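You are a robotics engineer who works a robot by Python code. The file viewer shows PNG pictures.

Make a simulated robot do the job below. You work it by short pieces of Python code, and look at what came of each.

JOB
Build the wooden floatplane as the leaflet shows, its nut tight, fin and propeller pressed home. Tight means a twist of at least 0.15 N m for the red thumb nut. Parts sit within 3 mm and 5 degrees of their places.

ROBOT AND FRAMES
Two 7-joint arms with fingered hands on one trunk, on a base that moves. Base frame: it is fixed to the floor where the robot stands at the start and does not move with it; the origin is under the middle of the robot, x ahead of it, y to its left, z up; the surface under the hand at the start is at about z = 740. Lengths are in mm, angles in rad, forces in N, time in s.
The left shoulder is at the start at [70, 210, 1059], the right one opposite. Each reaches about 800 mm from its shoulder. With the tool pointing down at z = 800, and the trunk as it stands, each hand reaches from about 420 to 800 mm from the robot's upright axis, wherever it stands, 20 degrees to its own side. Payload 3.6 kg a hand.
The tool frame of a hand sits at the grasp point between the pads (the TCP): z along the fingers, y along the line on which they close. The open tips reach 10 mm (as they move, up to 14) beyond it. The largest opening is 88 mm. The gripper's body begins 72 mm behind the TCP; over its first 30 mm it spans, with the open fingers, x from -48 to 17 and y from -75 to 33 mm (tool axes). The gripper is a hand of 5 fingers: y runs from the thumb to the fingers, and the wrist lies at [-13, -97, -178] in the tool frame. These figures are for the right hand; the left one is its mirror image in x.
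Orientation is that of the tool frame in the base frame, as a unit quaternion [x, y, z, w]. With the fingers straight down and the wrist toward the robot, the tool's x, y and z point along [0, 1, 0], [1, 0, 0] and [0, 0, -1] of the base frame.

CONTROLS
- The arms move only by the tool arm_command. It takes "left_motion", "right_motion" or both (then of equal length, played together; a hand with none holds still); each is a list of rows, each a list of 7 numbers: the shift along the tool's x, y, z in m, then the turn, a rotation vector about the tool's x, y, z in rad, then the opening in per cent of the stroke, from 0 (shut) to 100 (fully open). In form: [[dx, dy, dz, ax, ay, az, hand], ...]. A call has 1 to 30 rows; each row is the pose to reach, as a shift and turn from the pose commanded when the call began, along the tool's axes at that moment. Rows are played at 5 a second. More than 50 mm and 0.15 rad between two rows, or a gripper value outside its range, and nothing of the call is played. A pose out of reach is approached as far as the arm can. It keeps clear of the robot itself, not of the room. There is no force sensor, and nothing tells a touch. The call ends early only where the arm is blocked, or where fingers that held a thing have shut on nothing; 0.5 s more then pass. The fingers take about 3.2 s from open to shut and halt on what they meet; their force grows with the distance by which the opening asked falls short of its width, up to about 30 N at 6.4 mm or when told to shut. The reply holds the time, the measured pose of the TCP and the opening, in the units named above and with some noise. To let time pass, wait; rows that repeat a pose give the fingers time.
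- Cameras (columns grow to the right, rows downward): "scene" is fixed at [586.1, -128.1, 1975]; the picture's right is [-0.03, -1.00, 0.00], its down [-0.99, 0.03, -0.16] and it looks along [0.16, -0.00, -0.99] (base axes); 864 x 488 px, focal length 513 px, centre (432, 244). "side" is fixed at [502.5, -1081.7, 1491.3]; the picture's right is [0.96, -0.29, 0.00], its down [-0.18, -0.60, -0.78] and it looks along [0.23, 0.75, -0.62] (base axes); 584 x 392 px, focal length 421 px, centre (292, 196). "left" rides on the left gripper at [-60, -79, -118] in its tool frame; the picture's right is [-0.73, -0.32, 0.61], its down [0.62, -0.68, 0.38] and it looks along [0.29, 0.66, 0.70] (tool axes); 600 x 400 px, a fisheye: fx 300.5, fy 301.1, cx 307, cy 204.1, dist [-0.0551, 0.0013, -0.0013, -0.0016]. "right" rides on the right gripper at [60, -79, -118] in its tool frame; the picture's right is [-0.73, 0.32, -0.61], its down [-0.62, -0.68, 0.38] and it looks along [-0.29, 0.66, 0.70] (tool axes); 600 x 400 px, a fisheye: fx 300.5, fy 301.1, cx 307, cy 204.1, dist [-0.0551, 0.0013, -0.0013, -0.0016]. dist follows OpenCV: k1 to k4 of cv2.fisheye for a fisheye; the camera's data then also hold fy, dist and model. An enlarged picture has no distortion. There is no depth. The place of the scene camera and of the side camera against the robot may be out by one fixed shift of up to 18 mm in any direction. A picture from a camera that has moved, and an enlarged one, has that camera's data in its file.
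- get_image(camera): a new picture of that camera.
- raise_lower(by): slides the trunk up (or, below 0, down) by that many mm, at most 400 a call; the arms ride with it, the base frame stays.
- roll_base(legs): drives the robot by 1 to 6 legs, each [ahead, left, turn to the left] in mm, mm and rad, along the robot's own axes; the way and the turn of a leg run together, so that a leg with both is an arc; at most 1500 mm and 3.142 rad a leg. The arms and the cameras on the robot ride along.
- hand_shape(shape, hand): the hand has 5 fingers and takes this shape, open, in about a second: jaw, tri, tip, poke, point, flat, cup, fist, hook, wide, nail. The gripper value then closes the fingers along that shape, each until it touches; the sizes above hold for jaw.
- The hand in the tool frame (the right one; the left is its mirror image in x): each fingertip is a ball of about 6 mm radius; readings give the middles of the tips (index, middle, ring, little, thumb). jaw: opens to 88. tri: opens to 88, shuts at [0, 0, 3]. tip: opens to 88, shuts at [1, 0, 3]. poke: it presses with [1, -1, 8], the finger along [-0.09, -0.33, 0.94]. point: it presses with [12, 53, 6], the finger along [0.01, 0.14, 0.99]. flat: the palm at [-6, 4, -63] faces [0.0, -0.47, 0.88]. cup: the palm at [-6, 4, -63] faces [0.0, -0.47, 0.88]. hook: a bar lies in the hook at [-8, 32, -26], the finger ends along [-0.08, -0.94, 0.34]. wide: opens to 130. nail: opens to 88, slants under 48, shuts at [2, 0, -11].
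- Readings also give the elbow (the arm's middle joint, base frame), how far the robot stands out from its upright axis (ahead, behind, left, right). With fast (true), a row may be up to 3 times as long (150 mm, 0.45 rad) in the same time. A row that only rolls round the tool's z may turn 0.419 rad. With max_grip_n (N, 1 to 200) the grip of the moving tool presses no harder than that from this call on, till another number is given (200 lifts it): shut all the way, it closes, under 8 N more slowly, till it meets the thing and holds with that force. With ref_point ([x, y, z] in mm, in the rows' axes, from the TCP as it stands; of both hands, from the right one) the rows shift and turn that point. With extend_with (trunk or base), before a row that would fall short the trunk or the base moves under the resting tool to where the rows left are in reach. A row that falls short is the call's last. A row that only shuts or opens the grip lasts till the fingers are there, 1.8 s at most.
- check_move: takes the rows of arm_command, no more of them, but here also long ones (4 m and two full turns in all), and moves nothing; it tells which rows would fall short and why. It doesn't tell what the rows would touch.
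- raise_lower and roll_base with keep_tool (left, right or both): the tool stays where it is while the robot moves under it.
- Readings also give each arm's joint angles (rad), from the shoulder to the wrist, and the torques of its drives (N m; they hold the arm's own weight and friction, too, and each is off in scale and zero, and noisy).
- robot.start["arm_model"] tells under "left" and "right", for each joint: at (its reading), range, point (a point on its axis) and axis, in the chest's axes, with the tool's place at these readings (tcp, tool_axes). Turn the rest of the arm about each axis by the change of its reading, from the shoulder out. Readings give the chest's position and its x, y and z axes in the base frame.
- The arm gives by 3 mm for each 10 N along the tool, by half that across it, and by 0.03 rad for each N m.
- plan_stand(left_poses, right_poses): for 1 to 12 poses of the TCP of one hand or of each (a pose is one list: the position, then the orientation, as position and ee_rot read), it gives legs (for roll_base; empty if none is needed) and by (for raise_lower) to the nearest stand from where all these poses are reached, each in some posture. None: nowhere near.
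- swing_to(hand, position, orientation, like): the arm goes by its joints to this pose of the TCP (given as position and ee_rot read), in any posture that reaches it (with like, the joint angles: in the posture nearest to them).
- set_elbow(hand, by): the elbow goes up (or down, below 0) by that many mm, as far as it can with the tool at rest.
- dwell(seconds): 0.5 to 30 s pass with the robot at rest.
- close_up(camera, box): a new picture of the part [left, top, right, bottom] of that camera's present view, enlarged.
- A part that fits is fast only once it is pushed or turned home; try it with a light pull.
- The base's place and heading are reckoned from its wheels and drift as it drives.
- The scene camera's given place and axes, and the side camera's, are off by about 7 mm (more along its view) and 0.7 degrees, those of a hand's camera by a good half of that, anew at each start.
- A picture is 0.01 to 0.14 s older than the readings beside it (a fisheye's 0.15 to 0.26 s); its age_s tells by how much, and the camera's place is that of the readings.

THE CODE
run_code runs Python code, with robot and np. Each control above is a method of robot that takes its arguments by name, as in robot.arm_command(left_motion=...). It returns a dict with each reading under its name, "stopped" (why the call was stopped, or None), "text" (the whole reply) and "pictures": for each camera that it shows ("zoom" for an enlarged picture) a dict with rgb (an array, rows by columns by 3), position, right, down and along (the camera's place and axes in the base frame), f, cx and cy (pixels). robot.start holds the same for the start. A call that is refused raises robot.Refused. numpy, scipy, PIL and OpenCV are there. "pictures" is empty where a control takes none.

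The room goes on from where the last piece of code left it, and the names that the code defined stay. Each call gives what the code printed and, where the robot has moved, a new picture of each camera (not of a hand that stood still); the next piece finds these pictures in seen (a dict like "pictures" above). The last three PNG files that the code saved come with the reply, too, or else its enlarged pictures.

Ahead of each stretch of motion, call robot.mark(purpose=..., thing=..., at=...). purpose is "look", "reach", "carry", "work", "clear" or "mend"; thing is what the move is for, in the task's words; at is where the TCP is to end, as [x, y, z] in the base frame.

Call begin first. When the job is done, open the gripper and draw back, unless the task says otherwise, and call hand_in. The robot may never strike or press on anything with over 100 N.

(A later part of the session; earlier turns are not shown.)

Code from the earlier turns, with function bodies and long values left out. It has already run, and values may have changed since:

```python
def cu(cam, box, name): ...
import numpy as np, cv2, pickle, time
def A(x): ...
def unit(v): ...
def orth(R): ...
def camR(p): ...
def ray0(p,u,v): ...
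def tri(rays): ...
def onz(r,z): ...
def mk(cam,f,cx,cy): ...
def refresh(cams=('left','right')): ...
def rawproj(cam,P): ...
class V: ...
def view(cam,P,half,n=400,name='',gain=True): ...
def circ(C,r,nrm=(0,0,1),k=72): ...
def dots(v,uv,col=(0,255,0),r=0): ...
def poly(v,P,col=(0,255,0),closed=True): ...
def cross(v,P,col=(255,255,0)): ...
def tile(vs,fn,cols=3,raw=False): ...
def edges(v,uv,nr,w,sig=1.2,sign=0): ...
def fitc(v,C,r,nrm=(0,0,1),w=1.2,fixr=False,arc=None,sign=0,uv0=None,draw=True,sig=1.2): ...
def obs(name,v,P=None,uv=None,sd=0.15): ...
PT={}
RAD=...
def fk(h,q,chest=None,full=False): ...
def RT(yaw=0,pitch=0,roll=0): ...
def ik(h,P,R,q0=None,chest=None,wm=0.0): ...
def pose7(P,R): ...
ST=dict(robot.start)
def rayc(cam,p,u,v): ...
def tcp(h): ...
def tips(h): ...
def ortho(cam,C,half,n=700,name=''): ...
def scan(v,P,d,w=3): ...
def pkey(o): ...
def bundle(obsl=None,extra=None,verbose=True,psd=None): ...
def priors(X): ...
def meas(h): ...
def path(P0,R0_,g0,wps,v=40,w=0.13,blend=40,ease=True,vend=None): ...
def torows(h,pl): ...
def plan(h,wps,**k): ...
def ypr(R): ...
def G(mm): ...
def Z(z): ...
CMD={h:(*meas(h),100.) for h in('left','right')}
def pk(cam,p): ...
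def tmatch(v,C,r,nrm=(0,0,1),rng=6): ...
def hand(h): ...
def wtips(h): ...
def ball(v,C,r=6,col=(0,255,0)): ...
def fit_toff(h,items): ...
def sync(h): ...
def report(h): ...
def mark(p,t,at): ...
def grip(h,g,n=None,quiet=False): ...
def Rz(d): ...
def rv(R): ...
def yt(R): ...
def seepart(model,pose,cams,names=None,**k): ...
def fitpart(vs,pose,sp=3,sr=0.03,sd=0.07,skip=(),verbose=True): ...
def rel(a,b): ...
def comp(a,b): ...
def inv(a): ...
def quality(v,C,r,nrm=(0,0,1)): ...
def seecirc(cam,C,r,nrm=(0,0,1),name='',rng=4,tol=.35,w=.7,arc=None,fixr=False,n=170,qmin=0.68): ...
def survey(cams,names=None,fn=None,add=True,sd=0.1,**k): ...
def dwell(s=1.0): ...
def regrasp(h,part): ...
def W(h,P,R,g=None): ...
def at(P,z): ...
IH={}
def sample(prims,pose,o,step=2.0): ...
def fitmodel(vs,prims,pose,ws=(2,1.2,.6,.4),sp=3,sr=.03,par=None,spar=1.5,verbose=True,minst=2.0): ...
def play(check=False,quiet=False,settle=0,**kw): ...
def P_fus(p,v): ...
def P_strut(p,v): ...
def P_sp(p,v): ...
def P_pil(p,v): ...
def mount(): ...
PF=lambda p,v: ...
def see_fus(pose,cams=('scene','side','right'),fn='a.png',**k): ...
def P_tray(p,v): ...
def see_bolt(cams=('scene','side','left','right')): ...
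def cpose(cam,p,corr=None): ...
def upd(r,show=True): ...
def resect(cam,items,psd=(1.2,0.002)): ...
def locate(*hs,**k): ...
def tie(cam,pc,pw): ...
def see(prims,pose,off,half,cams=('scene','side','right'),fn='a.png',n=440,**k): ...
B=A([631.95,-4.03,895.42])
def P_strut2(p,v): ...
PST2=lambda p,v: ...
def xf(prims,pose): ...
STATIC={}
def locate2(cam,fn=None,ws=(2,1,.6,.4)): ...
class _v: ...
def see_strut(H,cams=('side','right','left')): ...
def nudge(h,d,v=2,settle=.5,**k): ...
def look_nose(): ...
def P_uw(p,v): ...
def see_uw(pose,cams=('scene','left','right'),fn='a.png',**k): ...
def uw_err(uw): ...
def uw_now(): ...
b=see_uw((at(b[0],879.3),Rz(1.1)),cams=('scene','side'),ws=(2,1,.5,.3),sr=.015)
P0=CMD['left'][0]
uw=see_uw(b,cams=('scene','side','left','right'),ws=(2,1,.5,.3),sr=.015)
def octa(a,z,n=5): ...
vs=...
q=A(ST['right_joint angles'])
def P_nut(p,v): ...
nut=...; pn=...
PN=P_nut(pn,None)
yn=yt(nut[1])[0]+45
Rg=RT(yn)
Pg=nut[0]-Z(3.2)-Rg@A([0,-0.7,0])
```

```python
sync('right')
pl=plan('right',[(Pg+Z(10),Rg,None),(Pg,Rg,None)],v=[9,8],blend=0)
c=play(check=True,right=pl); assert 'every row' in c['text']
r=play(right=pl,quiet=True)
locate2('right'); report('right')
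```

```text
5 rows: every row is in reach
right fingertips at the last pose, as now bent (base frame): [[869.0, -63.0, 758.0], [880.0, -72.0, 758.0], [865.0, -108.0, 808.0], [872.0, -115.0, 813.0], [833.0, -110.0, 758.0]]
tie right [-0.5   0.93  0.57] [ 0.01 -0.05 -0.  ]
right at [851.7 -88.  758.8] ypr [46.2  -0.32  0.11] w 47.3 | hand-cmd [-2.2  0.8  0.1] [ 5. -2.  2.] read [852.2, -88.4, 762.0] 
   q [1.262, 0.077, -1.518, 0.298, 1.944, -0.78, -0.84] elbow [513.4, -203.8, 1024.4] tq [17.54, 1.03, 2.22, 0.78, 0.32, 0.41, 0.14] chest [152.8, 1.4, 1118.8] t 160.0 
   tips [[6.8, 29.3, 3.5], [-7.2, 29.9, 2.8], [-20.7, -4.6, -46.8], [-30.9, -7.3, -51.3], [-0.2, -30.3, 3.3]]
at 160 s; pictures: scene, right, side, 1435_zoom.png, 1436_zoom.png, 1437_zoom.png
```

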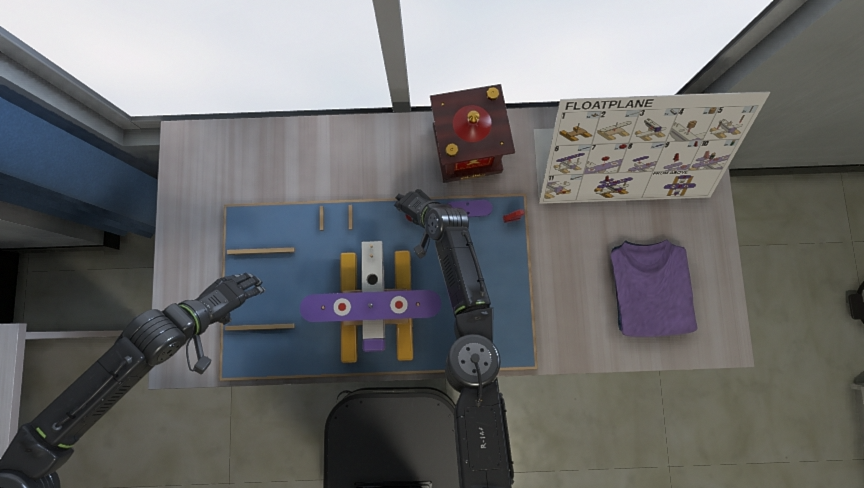

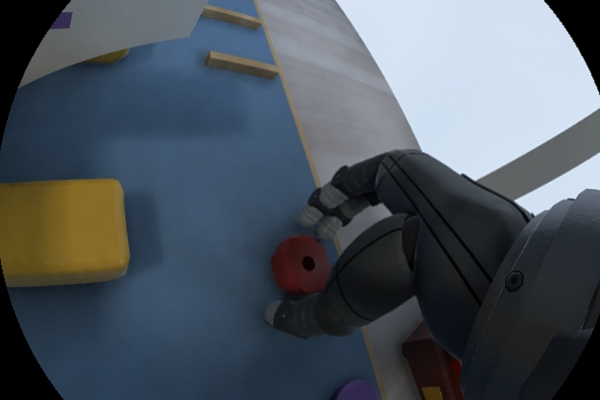

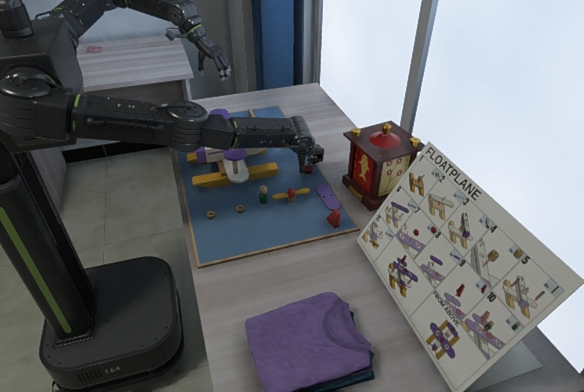

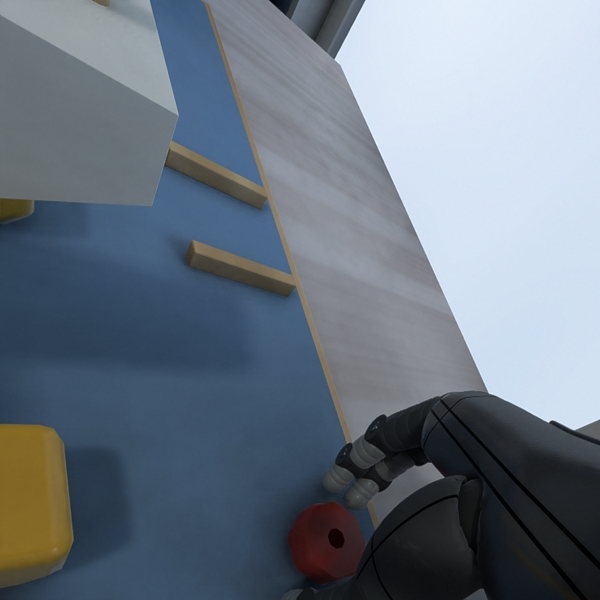

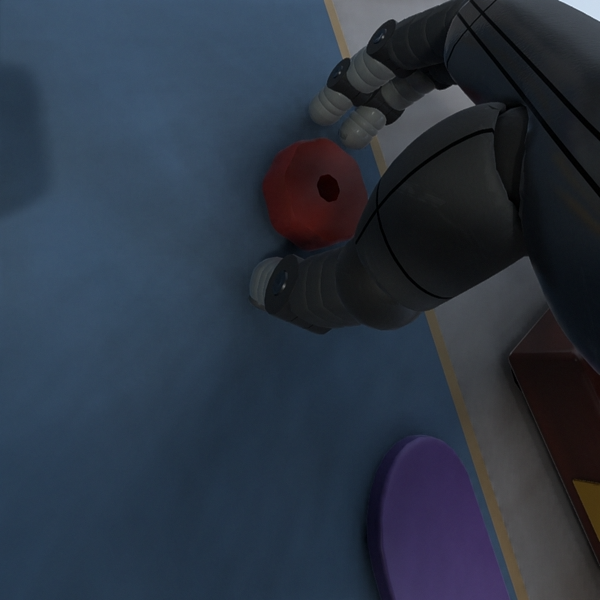

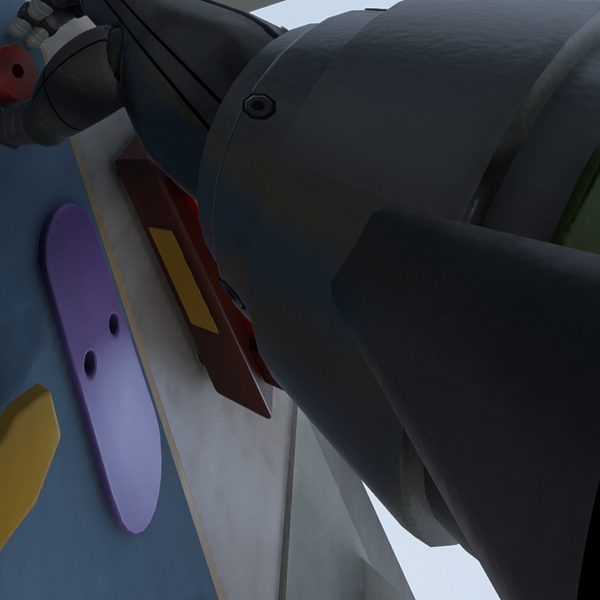

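```python
P,R,g=CMD['right']
r=play(right=[(P+[1.0,-.7,0],R,G(40)),(P+[1.0,-.7,0],R,0)],max_grip_n=14)
locate2('right')
nut=see(PN,nut,[0,0,-5],26,cams=('side','right'),n=500,ws=(2,1,.6,.4,.3),sr=.06,fn='b.png')
print(regrasp('right',nut)[0],rv(IH['right'][1]))
Rn=Rz(yt(nut[1])[0]+125-ypr(CMD['right'][1])[0])
T=W('right',B+Z(15+5),Rn); mark('carry','red thumb nut',T[0]-Z(8))
P0=CMD['right'][0]
pl=plan('right',[(P0+[-12,-4,130],RT(60),None),(T[0]+[50,-20,35],RT(112),None),(T[0]+Z(20),T[1],None),T],v=[30,38,25,10],blend=[60,40,12])
c=play(check=True,right=pl); assert 'every row' in c['text']
r=play(right=pl,settle=1)
def nut_now(cams=('left','right'),**k):
    for c in cams:
        if c in('left','right'): locate2(c)
    a=see(PN,comp(hand('right'),IH['right']),[0,0,-5],28,cams=cams,n=500,ws=(2,1.4,1,.6,.4,.3),sr=.06,**k); print('nut bottom - bolt',a[0]+a[1]@Z(-15)-B,'in hand',rel(hand('right'),a)[0],'hand ypr',ypr(hand('right')[1])); return a
nut=nut_now(('side','left','right'))
```

```text
right at [853.4 -90.3 758.6] ypr [46.22 -0.25  0.17] w 25.4 | hand-cmd [-1.5 -0.8  0. ] [ 5. -1.  2.] read [853.4, -89.8, 762.7] 
   q [1.264, 0.049, -1.503, 0.239, 1.957, -0.794, -0.88] elbow [513.2, -194.2, 1027.1] tq [18.07, 0.58, 2.15, 0.68, 0.38, 0.37, 0.1] chest [152.8, 1.5, 1118.8] t 162.1 
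   tips [[7.9, 16.9, 3.1], [-8.1, 17.5, 2.9], [-21.1, -6.0, -52.1], [-29.4, -5.9, -57.6], [0.5, -19.6, 2.3]]
tie right [-0.76  0.77  0.69] [ 0.02 -0.14 -0.01]
model at [854.02 -89.9  761.88] yaw/lean [3.14 0.05 0.47] moved [ 0.61 -0.54  0.05] [-0.44  0.28  2.06] +- [0.06 0.05 0.06] [0.25 0.25 0.72] side:59/96 0.11 right:78/96 0.07 
[-0.994  0.47  -2.281] [ 71.663 165.074   1.297]
17 rows: every row is in reach
right fingertips at the last pose, as now bent (base frame): [[618.0, 5.0, 913.0], [631.0, 15.0, 913.0], [656.0, 2.0, 967.0], [664.0, 7.0, 972.0], [646.0, -21.0, 914.0]]
right at [634.   -5.1 912.5] ypr [124.88  -0.78   0.8 ] w 24.9 | hand-cmd [ 2.6 -0.1 -0.6] [-4.  7. -2.] read [633.5, -3.4, 915.2] 
   q [1.581, 0.396, -1.669, 1.377, 2.239, -1.285, -1.321] elbow [515.4, -303.0, 1117.6] tq [15.67, 0.92, 6.3, -0.13, 0.6, 0.2, 0.1] chest [152.5, 1.4, 1119.1] t 167.9 
   tips [[6.8, 17.0, 3.0], [-7.0, 19.7, 3.0], [-20.6, -4.5, -55.0], [-30.2, -4.9, -58.7], [-0.3, -19.9, 3.3]]
tie left [ 0.8  -1.19 -1.04] [-0.07  0.13 -0.08]
tie right [-0.77  1.74  0.62] [0.06 0.05 0.02]
model at [633.79  -2.7  916.03] yaw/lean [82.21  0.31  0.14] moved [ 0.15 -0.44  0.5 ] [ 0.02 -0.11  0.37] +- [0.03 0.05 0.04] [0.16 0.25 0.63] side:67/96 0.07 left:30/96 0.09 right:76/96 0.05 
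nut bottom - bolt [1.754 1.293 5.609] in hand [-0.853  0.031 -2.79 ] hand ypr [124.902  -0.853   0.809]
at 168 s; pictures: scene, right, side, b.png, a.png
```

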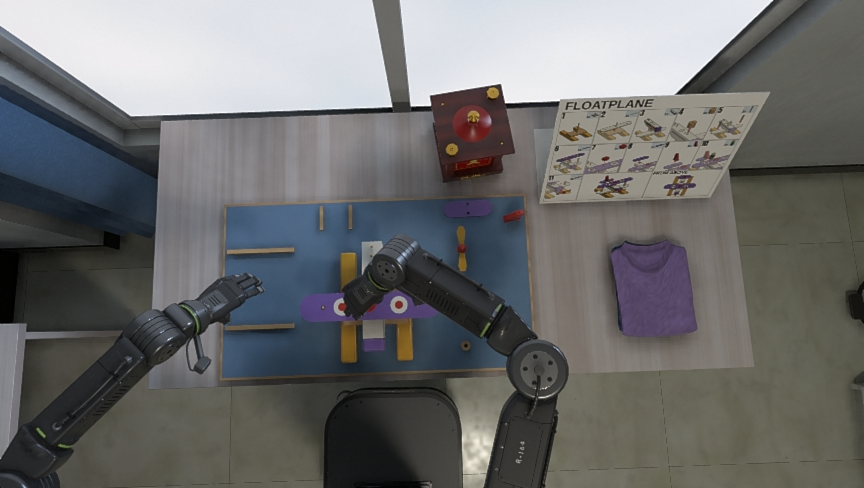

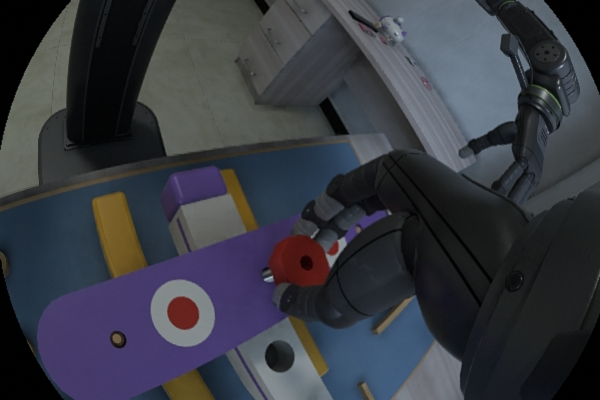

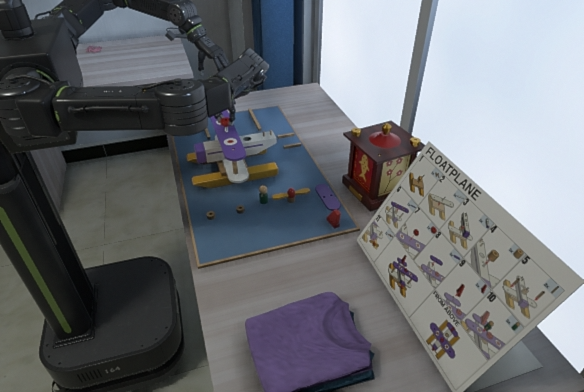

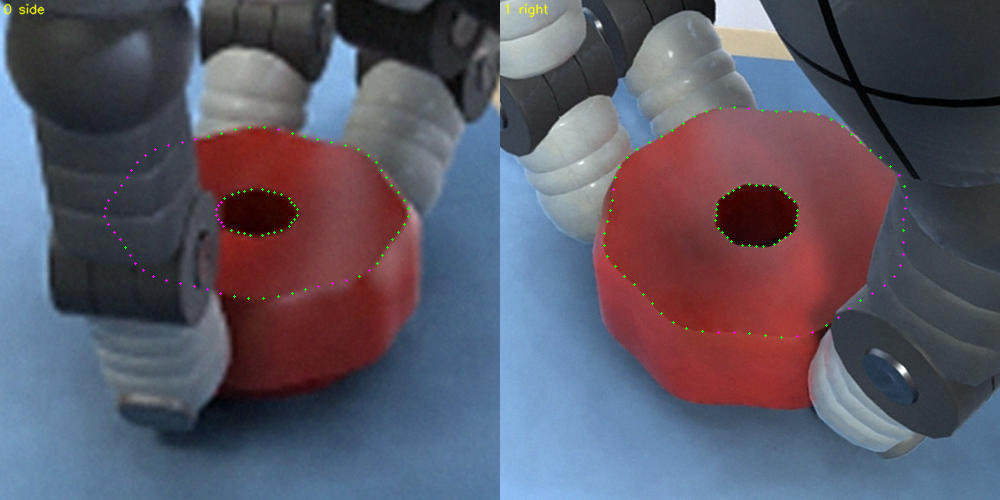

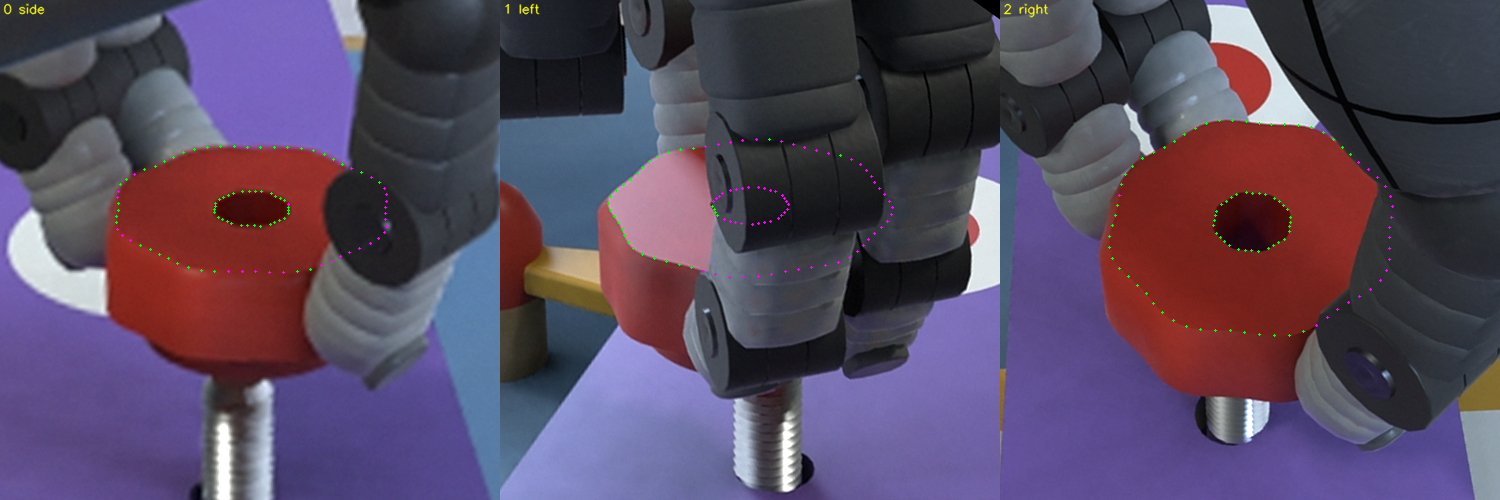

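```python
regrasp('right',nut)
nudge('right',[-1.3,-1.0,-4.8],v=1.6)
nut=nut_now(('side','left','right'))
```

```text
right at [631.7  -5.9 909.2] ypr [124.96  -0.83   0.82] w 24.9 | hand-cmd [-0.  -1.7  0.7] [-0. -0.  1.] read [632.7, -6.6, 912.1] 
   q [1.574, 0.405, -1.67, 1.388, 2.232, -1.278, -1.323] elbow [515.1, -304.3, 1115.9] tq [15.64, 0.45, 6.54, 0.03, 0.58, 0.19, 0.11] chest [152.5, 1.4, 1119.1] t 169.4 
   tips [[6.8, 17.0, 3.0], [-7.0, 19.7, 3.0], [-20.6, -4.5, -55.0], [-30.2, -4.9, -58.7], [-0.3, -19.9, 3.3]]
tie left [ 0.81 -1.21 -1.03] [-0.06  0.13 -0.08]
tie right [-0.16  0.37 -0.16] [ 0.02 -0.   -0.06]
model at [632.41  -4.97 911.84] yaw/lean [82.1   0.24  0.17] moved [-0.    0.   -0.02] [-0.03 -0.07 -0.11] +- [0.03 0.05 0.04] [0.16 0.24 0.65] side:68/96 0.07 left:33/96 0.10 right:73/96 0.05 
nut bottom - bolt [ 0.395 -0.982  1.418] in hand [-0.85   0.034 -2.77 ] hand ypr [124.899  -0.852   0.802]
at 169 s; pictures: scene, right, side, a.png
```

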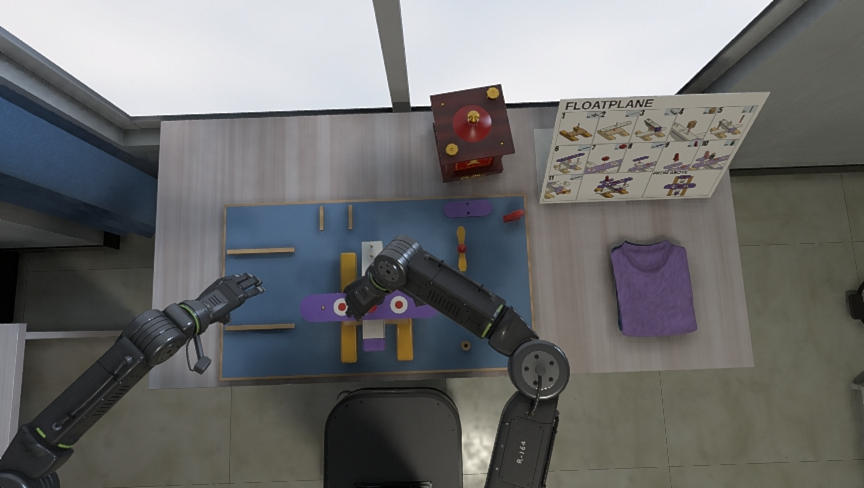

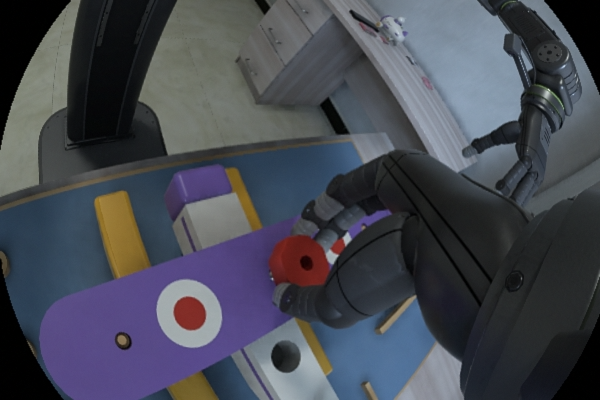

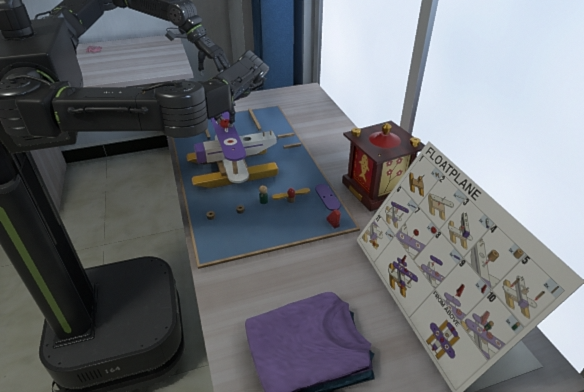

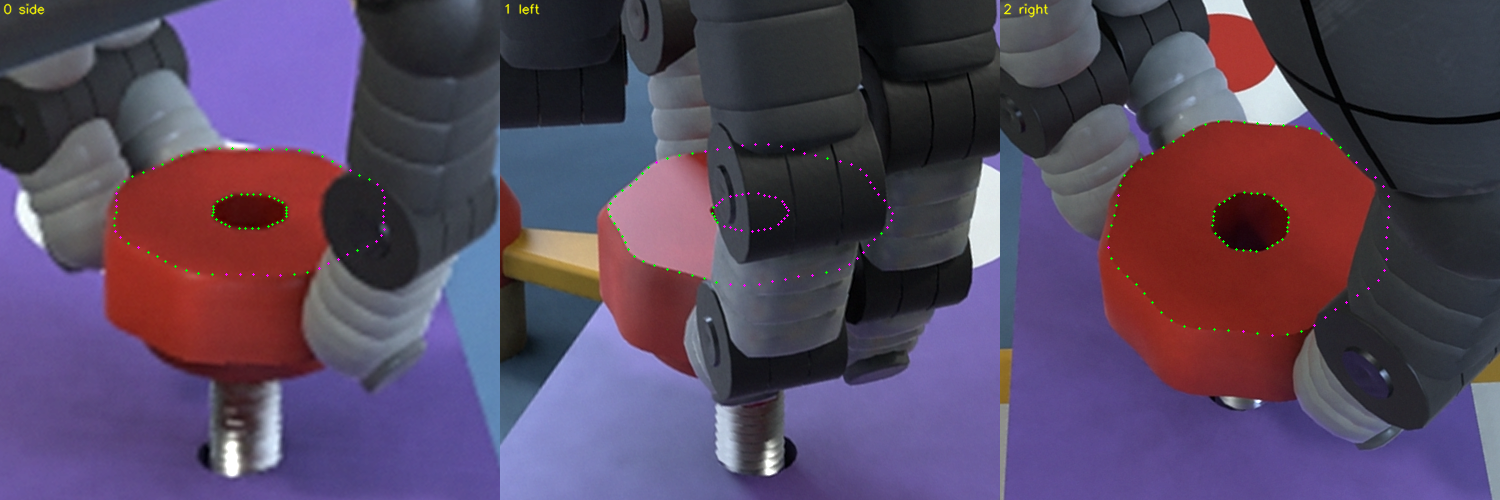

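```python
regrasp('right',nut)
nudge('right',[-.25,.5,-4.5],v=1.5,settle=0)
nut=nut_now(('side','left','right'))
```

```text
right at [632.   -6.6 903.9] ypr [124.98  -0.84   0.75] w 24.6 | hand-cmd [ 0.6 -1.6 -0.7] [ 0. -1.  1.] read [633.2, -5.4, 906.9] 
   q [1.564, 0.403, -1.672, 1.386, 2.227, -1.272, -1.326] elbow [513.8, -304.2, 1113.9] tq [15.1, 0.49, 6.44, -0.01, 0.46, 0.28, 0.09] chest [152.5, 1.4, 1119.1] t 170.5 
   tips [[6.8, 17.0, 3.0], [-7.0, 19.7, 3.0], [-20.6, -4.5, -55.0], [-30.2, -4.9, -58.7], [0.2, -19.2, 3.3]]
tie left [ 0.85 -1.17 -1.07] [-0.07  0.13 -0.08]
tie right [-0.39  1.5   0.74] [-0.03  0.07 -0.06]
model at [632.31  -4.56 907.13] yaw/lean [81.75 -0.08  0.23] moved [ 0.    0.1  -0.19] [-0.05 -0.34 -0.37] +- [0.04 0.06 0.05] [0.21 0.32 0.75] side:65/96 0.14 left:32/96 0.14 right:75/96 0.09 
nut bottom - bolt [ 0.376 -0.587 -3.291] in hand [-0.913  0.112 -2.579] hand ypr [124.918  -0.857   0.826]
at 171 s; pictures: scene, right, side, a.png
```

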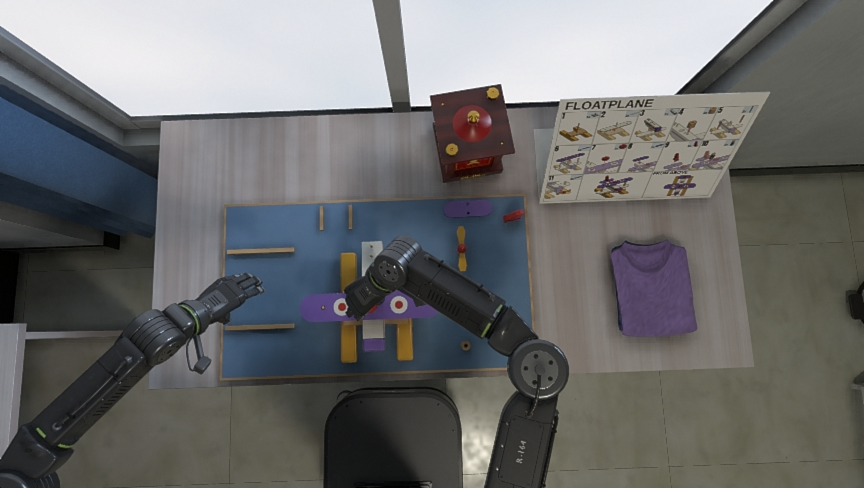

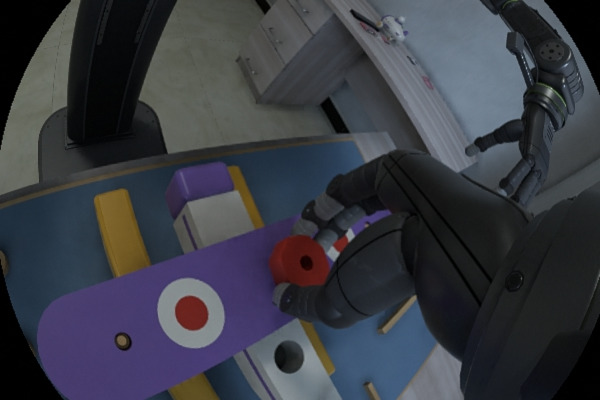

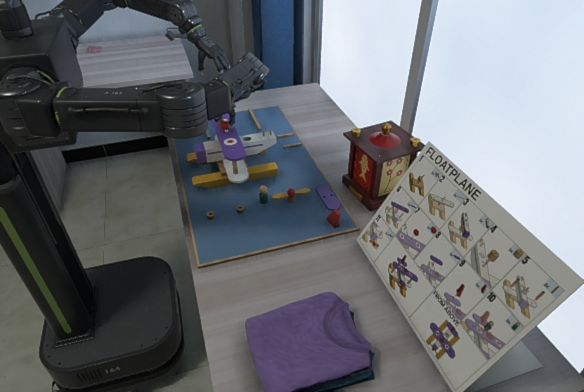

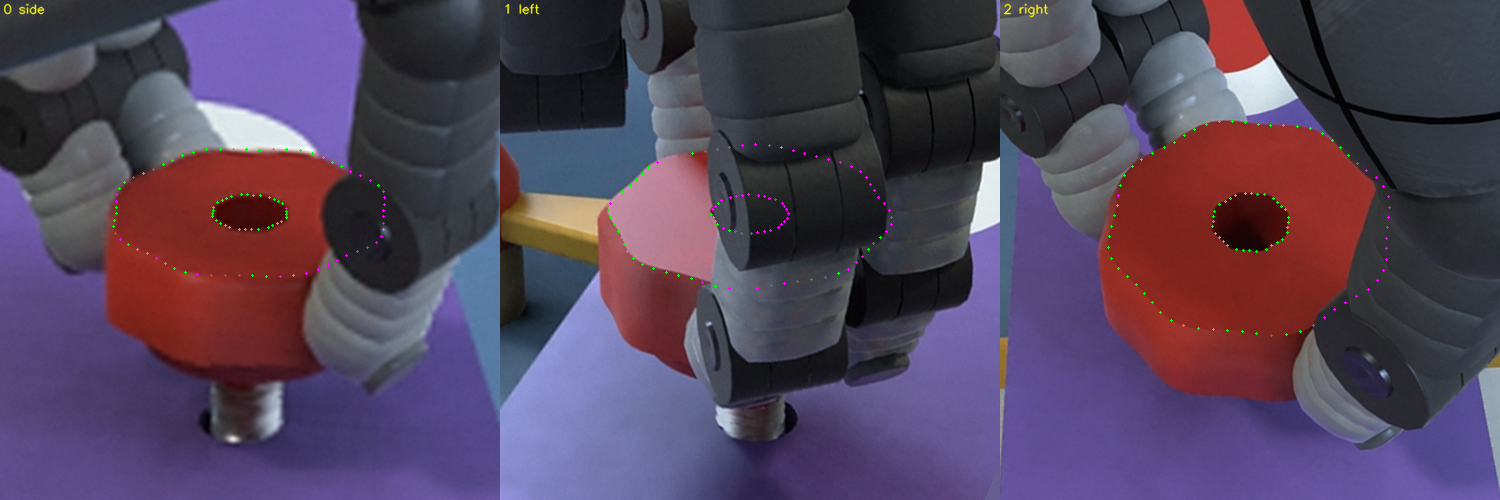

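```python
regrasp('right',nut)
nudge('right',[-.2,.3,-3],v=1.5,settle=0)
nut=nut_now(('side','right'))
```

```text
right at [633.3  -5.7 901.6] ypr [124.87  -0.79   0.77] w 24.6 | hand-cmd [ 2.  -0.9  0. ] [-0. -1. -1.] read [633.0, -4.3, 903.1] 
   q [1.559, 0.401, -1.672, 1.384, 2.222, -1.271, -1.33] elbow [513.1, -304.3, 1111.1] tq [15.19, 0.59, 6.44, -0.19, 0.44, 0.26, 0.06] chest [152.5, 1.4, 1119.1] t 171.5 
   tips [[6.8, 17.0, 3.0], [-7.0, 19.7, 3.0], [-20.6, -4.5, -55.0], [-30.2, -4.9, -58.7], [0.2, -19.2, 3.3]]
tie right [-1.4   0.43  0.09] [0.03 0.08 0.04]
model at [632.39  -4.12 903.79] yaw/lean [81.82  0.48 -0.18] moved [-0.04  0.48 -0.5 ] [0.4  0.57 0.08] +- [0.04 0.1  0.08] [0.19 0.31 0.79] side:62/96 0.10 right:76/96 0.07 
nut bottom - bolt [ 0.312 -0.044 -6.629] in hand [-1.166  0.523 -2.075] hand ypr [124.905  -0.861   0.817]
at 172 s; pictures: scene, right, side, a.png
```

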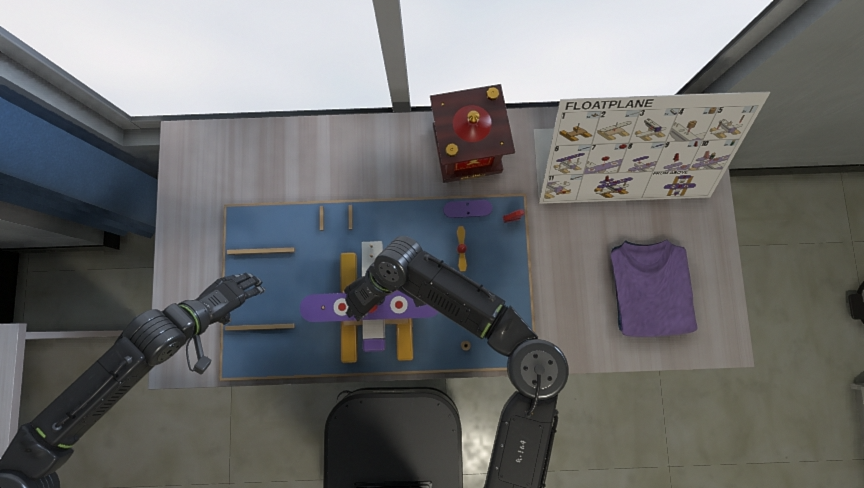

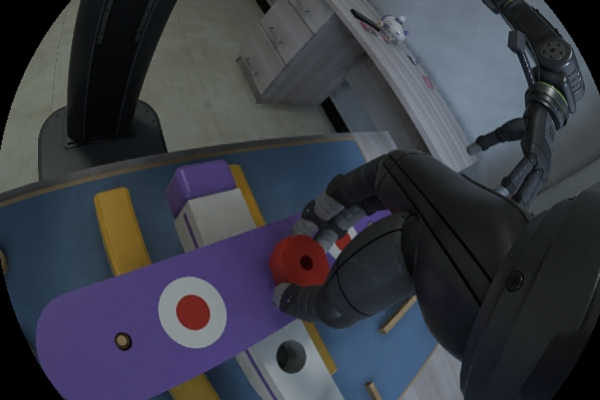

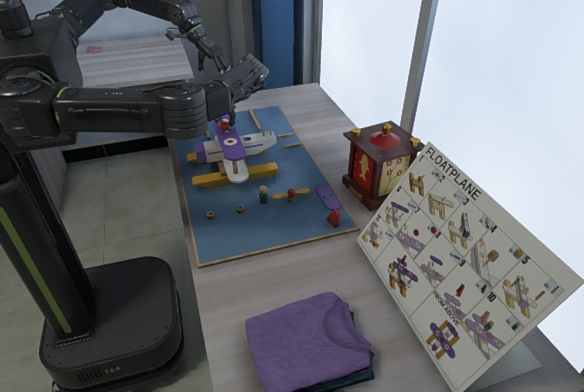

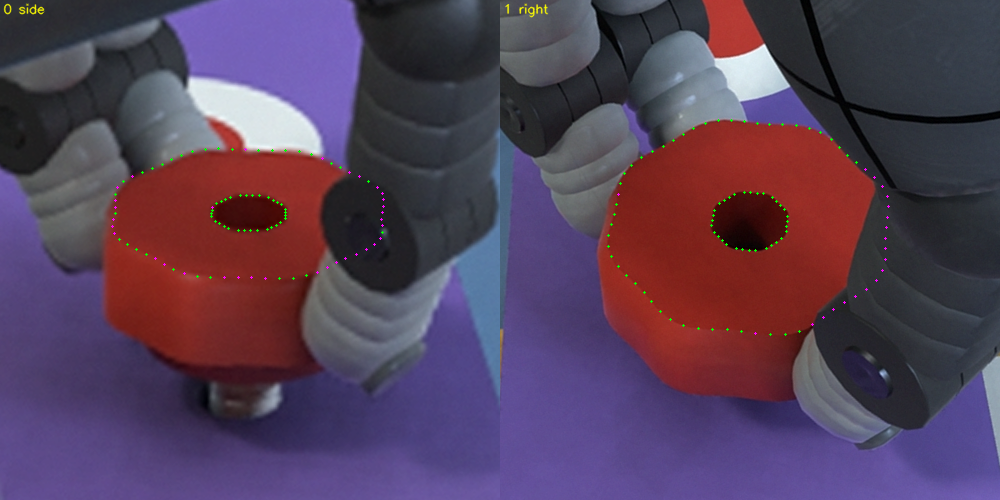

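```python
nudge('right',[-.2,0,-3],v=1.5,settle=0)
nut=nut_now(('side','right'))
```

```text
right at [632.3  -4.2 898.5] ypr [124.9   -0.74   0.81] w 25.1 | hand-cmd [ 1.2  0.6 -0.1] [-1. -1. -0.] read [630.4, -4.6, 901.8] 
   q [1.555, 0.4, -1.674, 1.386, 2.22, -1.265, -1.328] elbow [514.3, -303.8, 1111.7] tq [15.1, 1.18, 6.51, 0.35, 0.52, 0.25, 0.14] chest [152.5, 1.4, 1119.1] t 172.2 
   tips [[6.8, 17.0, 3.0], [-7.0, 19.7, 3.0], [-20.6, -4.5, -55.0], [-30.2, -4.9, -58.7], [0.2, -19.2, 3.3]]
tie right [-0.83  0.07  1.23] [0.09 0.07 0.02]
model at [631.92  -2.62 901.62] yaw/lean [82.01  0.29 -0.28] moved [-0.14  0.76 -0.8 ] [0.51 0.38 0.25] +- [0.04 0.1  0.08] [0.19 0.3  0.74] side:65/96 0.09 right:77/96 0.07 
nut bottom - bolt [-0.109  1.48  -8.798] in hand [-1.242  0.799 -1.774] hand ypr [124.925  -0.855   0.82 ]
at 172 s; pictures: scene, side, a.png
```

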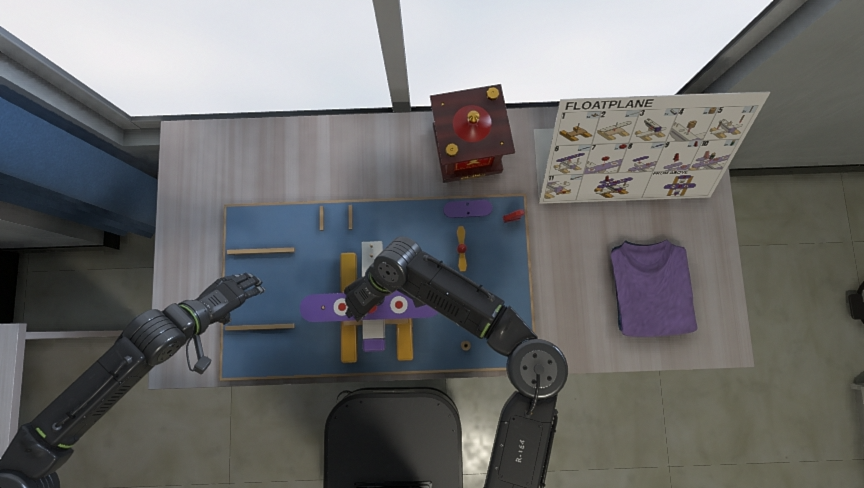

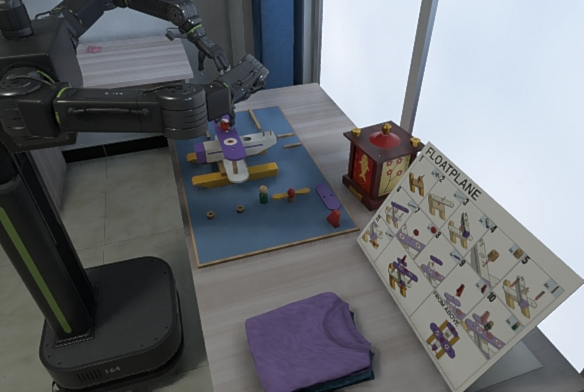

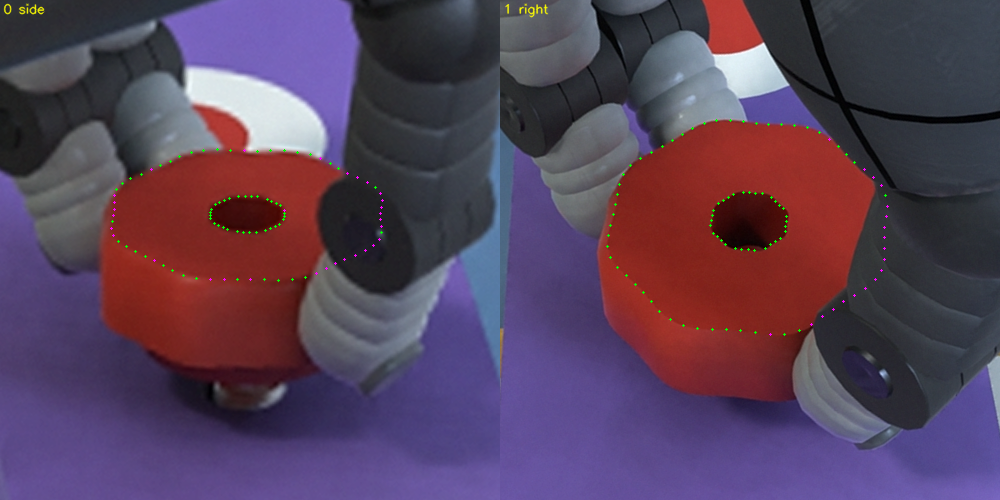

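```python
nudge('right',[0,-.3,-3],v=1.5,settle=.5)
nut=nut_now(('side','left','right'))
```

```text
right at [631.7  -5.  897.3] ypr [124.93  -0.89   0.82] w 25.1 | hand-cmd [0.5 0.2 1.7] [1. 0. 0.] read [631.6, -4.7, 899.3] 
   q [1.548, 0.4, -1.672, 1.381, 2.217, -1.265, -1.333] elbow [514.7, -302.8, 1109.1] tq [14.54, 0.86, 5.7, -0.15, 0.2, 0.32, 0.06] chest [151.9, 2.0, 1117.9] t 173.9 
   tips [[7.7, 16.9, 3.2], [-7.7, 17.6, 3.1], [-20.6, -4.5, -55.0], [-30.2, -4.9, -58.7], [0.2, -19.3, 2.5]]
tie left [ 0.54 -1.34 -1.  ] [-0.05  0.1  -0.08]
tie right [-0.81  0.33 -0.76] [ 0.02 -0.08 -0.01]
model at [632.02  -4.1  900.06] yaw/lean [83.62  0.18  0.18] moved [ 0.22 -0.07  0.94] [0.   0.33 1.87] +- [0.03 0.05 0.04] [0.16 0.23 0.62] side:68/96 0.09 left:31/96 0.08 right:74/96 0.05 
nut bottom - bolt [  0.026  -0.119 -10.359] in hand [-1.04  -0.057 -3.526] hand ypr [124.924  -0.86    0.749]
at 174 s; pictures: scene, side, a.png
```

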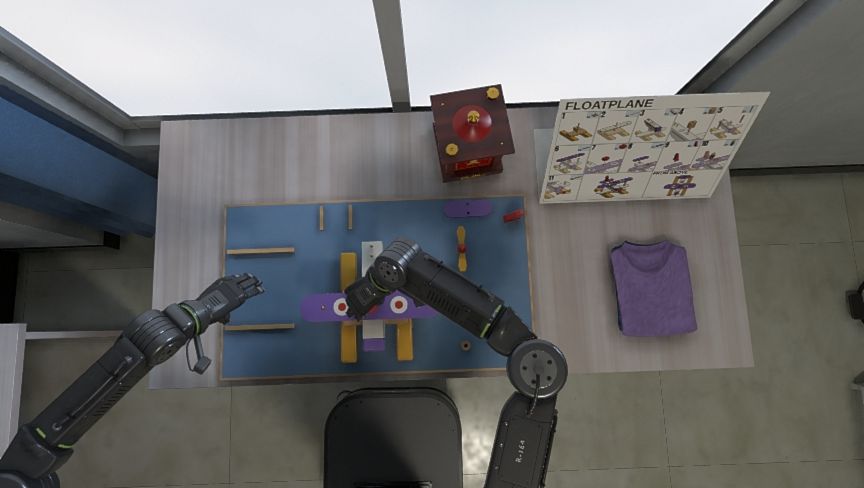

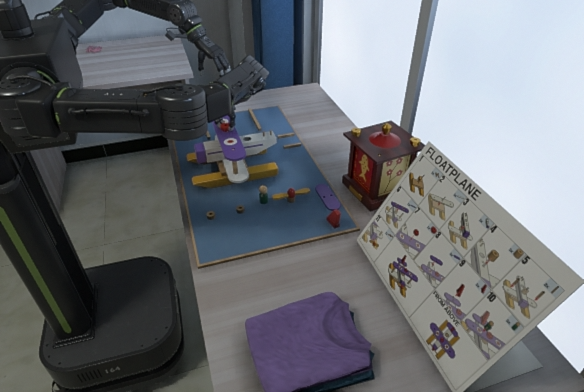

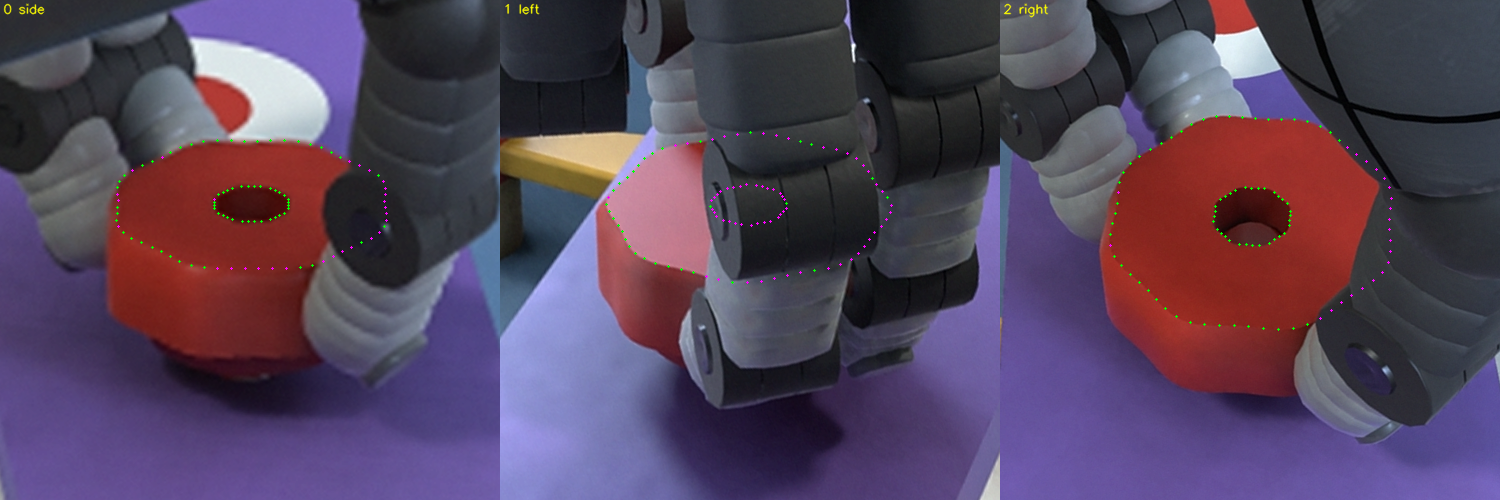

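```python
def turnpath(h,C,deg,dz=0,w=0.14,g=None):
    P,R,g0=CMD[h]; n=int(np.ceil(abs(np.radians(deg))/w+1.0)); wt=np.ones(n)
    if n>2: wt[0]=.5; wt[-1]=.5
    ts=np.cumsum(wt)/wt.sum(); C=at(C,P[2])
    return [(C+Rz(deg*t)@(P-C)+Z(dz*t),Rz(deg*t)@R,g0 if g is None else g) for t in ts]
mark('work','red thumb nut',at(B,893))
Cn=CMD['right'][0]+CMD['right'][1]@A([-.9,0,0])
pl=turnpath('right',Cn,-180,-1.0)
c=play(check=True,right=pl); assert 'every row' in c['text']
r=play(right=pl,settle=.5)
IH['right']=(A([-1,0,-3.5]),IH['right'][1])
nut=nut_now(('side','left','right'))
uw2=see_uw(uw,cams=('scene','side'),ws=(2,1,.5,.3),sr=.015,fn='b.png')
```

```text
24 rows: every row is in reach
right fingertips at the last pose, as now bent (base frame): [[650.0, -14.0, 894.0], [638.0, -23.0, 894.0], [613.0, -13.0, 951.0], [604.0, -17.0, 955.0], [623.0, 12.0, 894.0]]
right at [633.3  -4.8 895.4] ypr [-55.3   -0.68   1.07] w 24.4 | hand-cmd [ 0.6 -0.7  0.9] [ 5. -2. -4.] read [633.8, -3.6, 898.6] 
   q [2.046, -0.07, -2.22, 1.684, 1.63, -1.424, 2.569] elbow [498.7, -167.3, 1245.0] tq [12.55, 3.48, 2.38, -1.76, -0.1, -0.67, 0.08] chest [152.7, 2.5, 1119.3] t 179.7 
   tips [[6.6, 16.4, 3.7], [-7.1, 16.8, 1.7], [-20.6, -4.5, -55.0], [-30.2, -4.9, -58.7], [0.6, -20.2, 1.9]]
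tie left [ 0.47 -1.15 -1.07] [-0.07  0.09 -0.08]
tie right [-0.19  0.21  0.42] [0.05 0.1  0.1 ]
model at [632.05  -4.06 899.35] yaw/lean [-96.91  -0.14  -0.1 ] moved [-0.09  1.06  0.1 ] [-0.47 -0.23  1.45] +- [0.03 0.04 0.03] [0.18 0.29 0.65] side:64/96 0.10 left:27/96 0.08 right:73/96 0.06 
nut bottom - bolt [  0.14   -0.002 -11.073] in hand [-0.471 -0.919 -3.599] hand ypr [-55.198  -0.581   1.012]
model at [631.32  -4.19 880.09] yaw/lean [ 1.29  0.1  -0.06] moved [ 0.12 -0.05 -0.06] [ 0.01 -0.07 -0.02] +- [0.02 0.03 0.05] [0.03 0.16 0.01] scene:135/352 0.11 side:169/352 0.11 scene:92/352 0.08 side:77/352 0.12
at 180 s; pictures: scene, right, side, a.png, b.png
```

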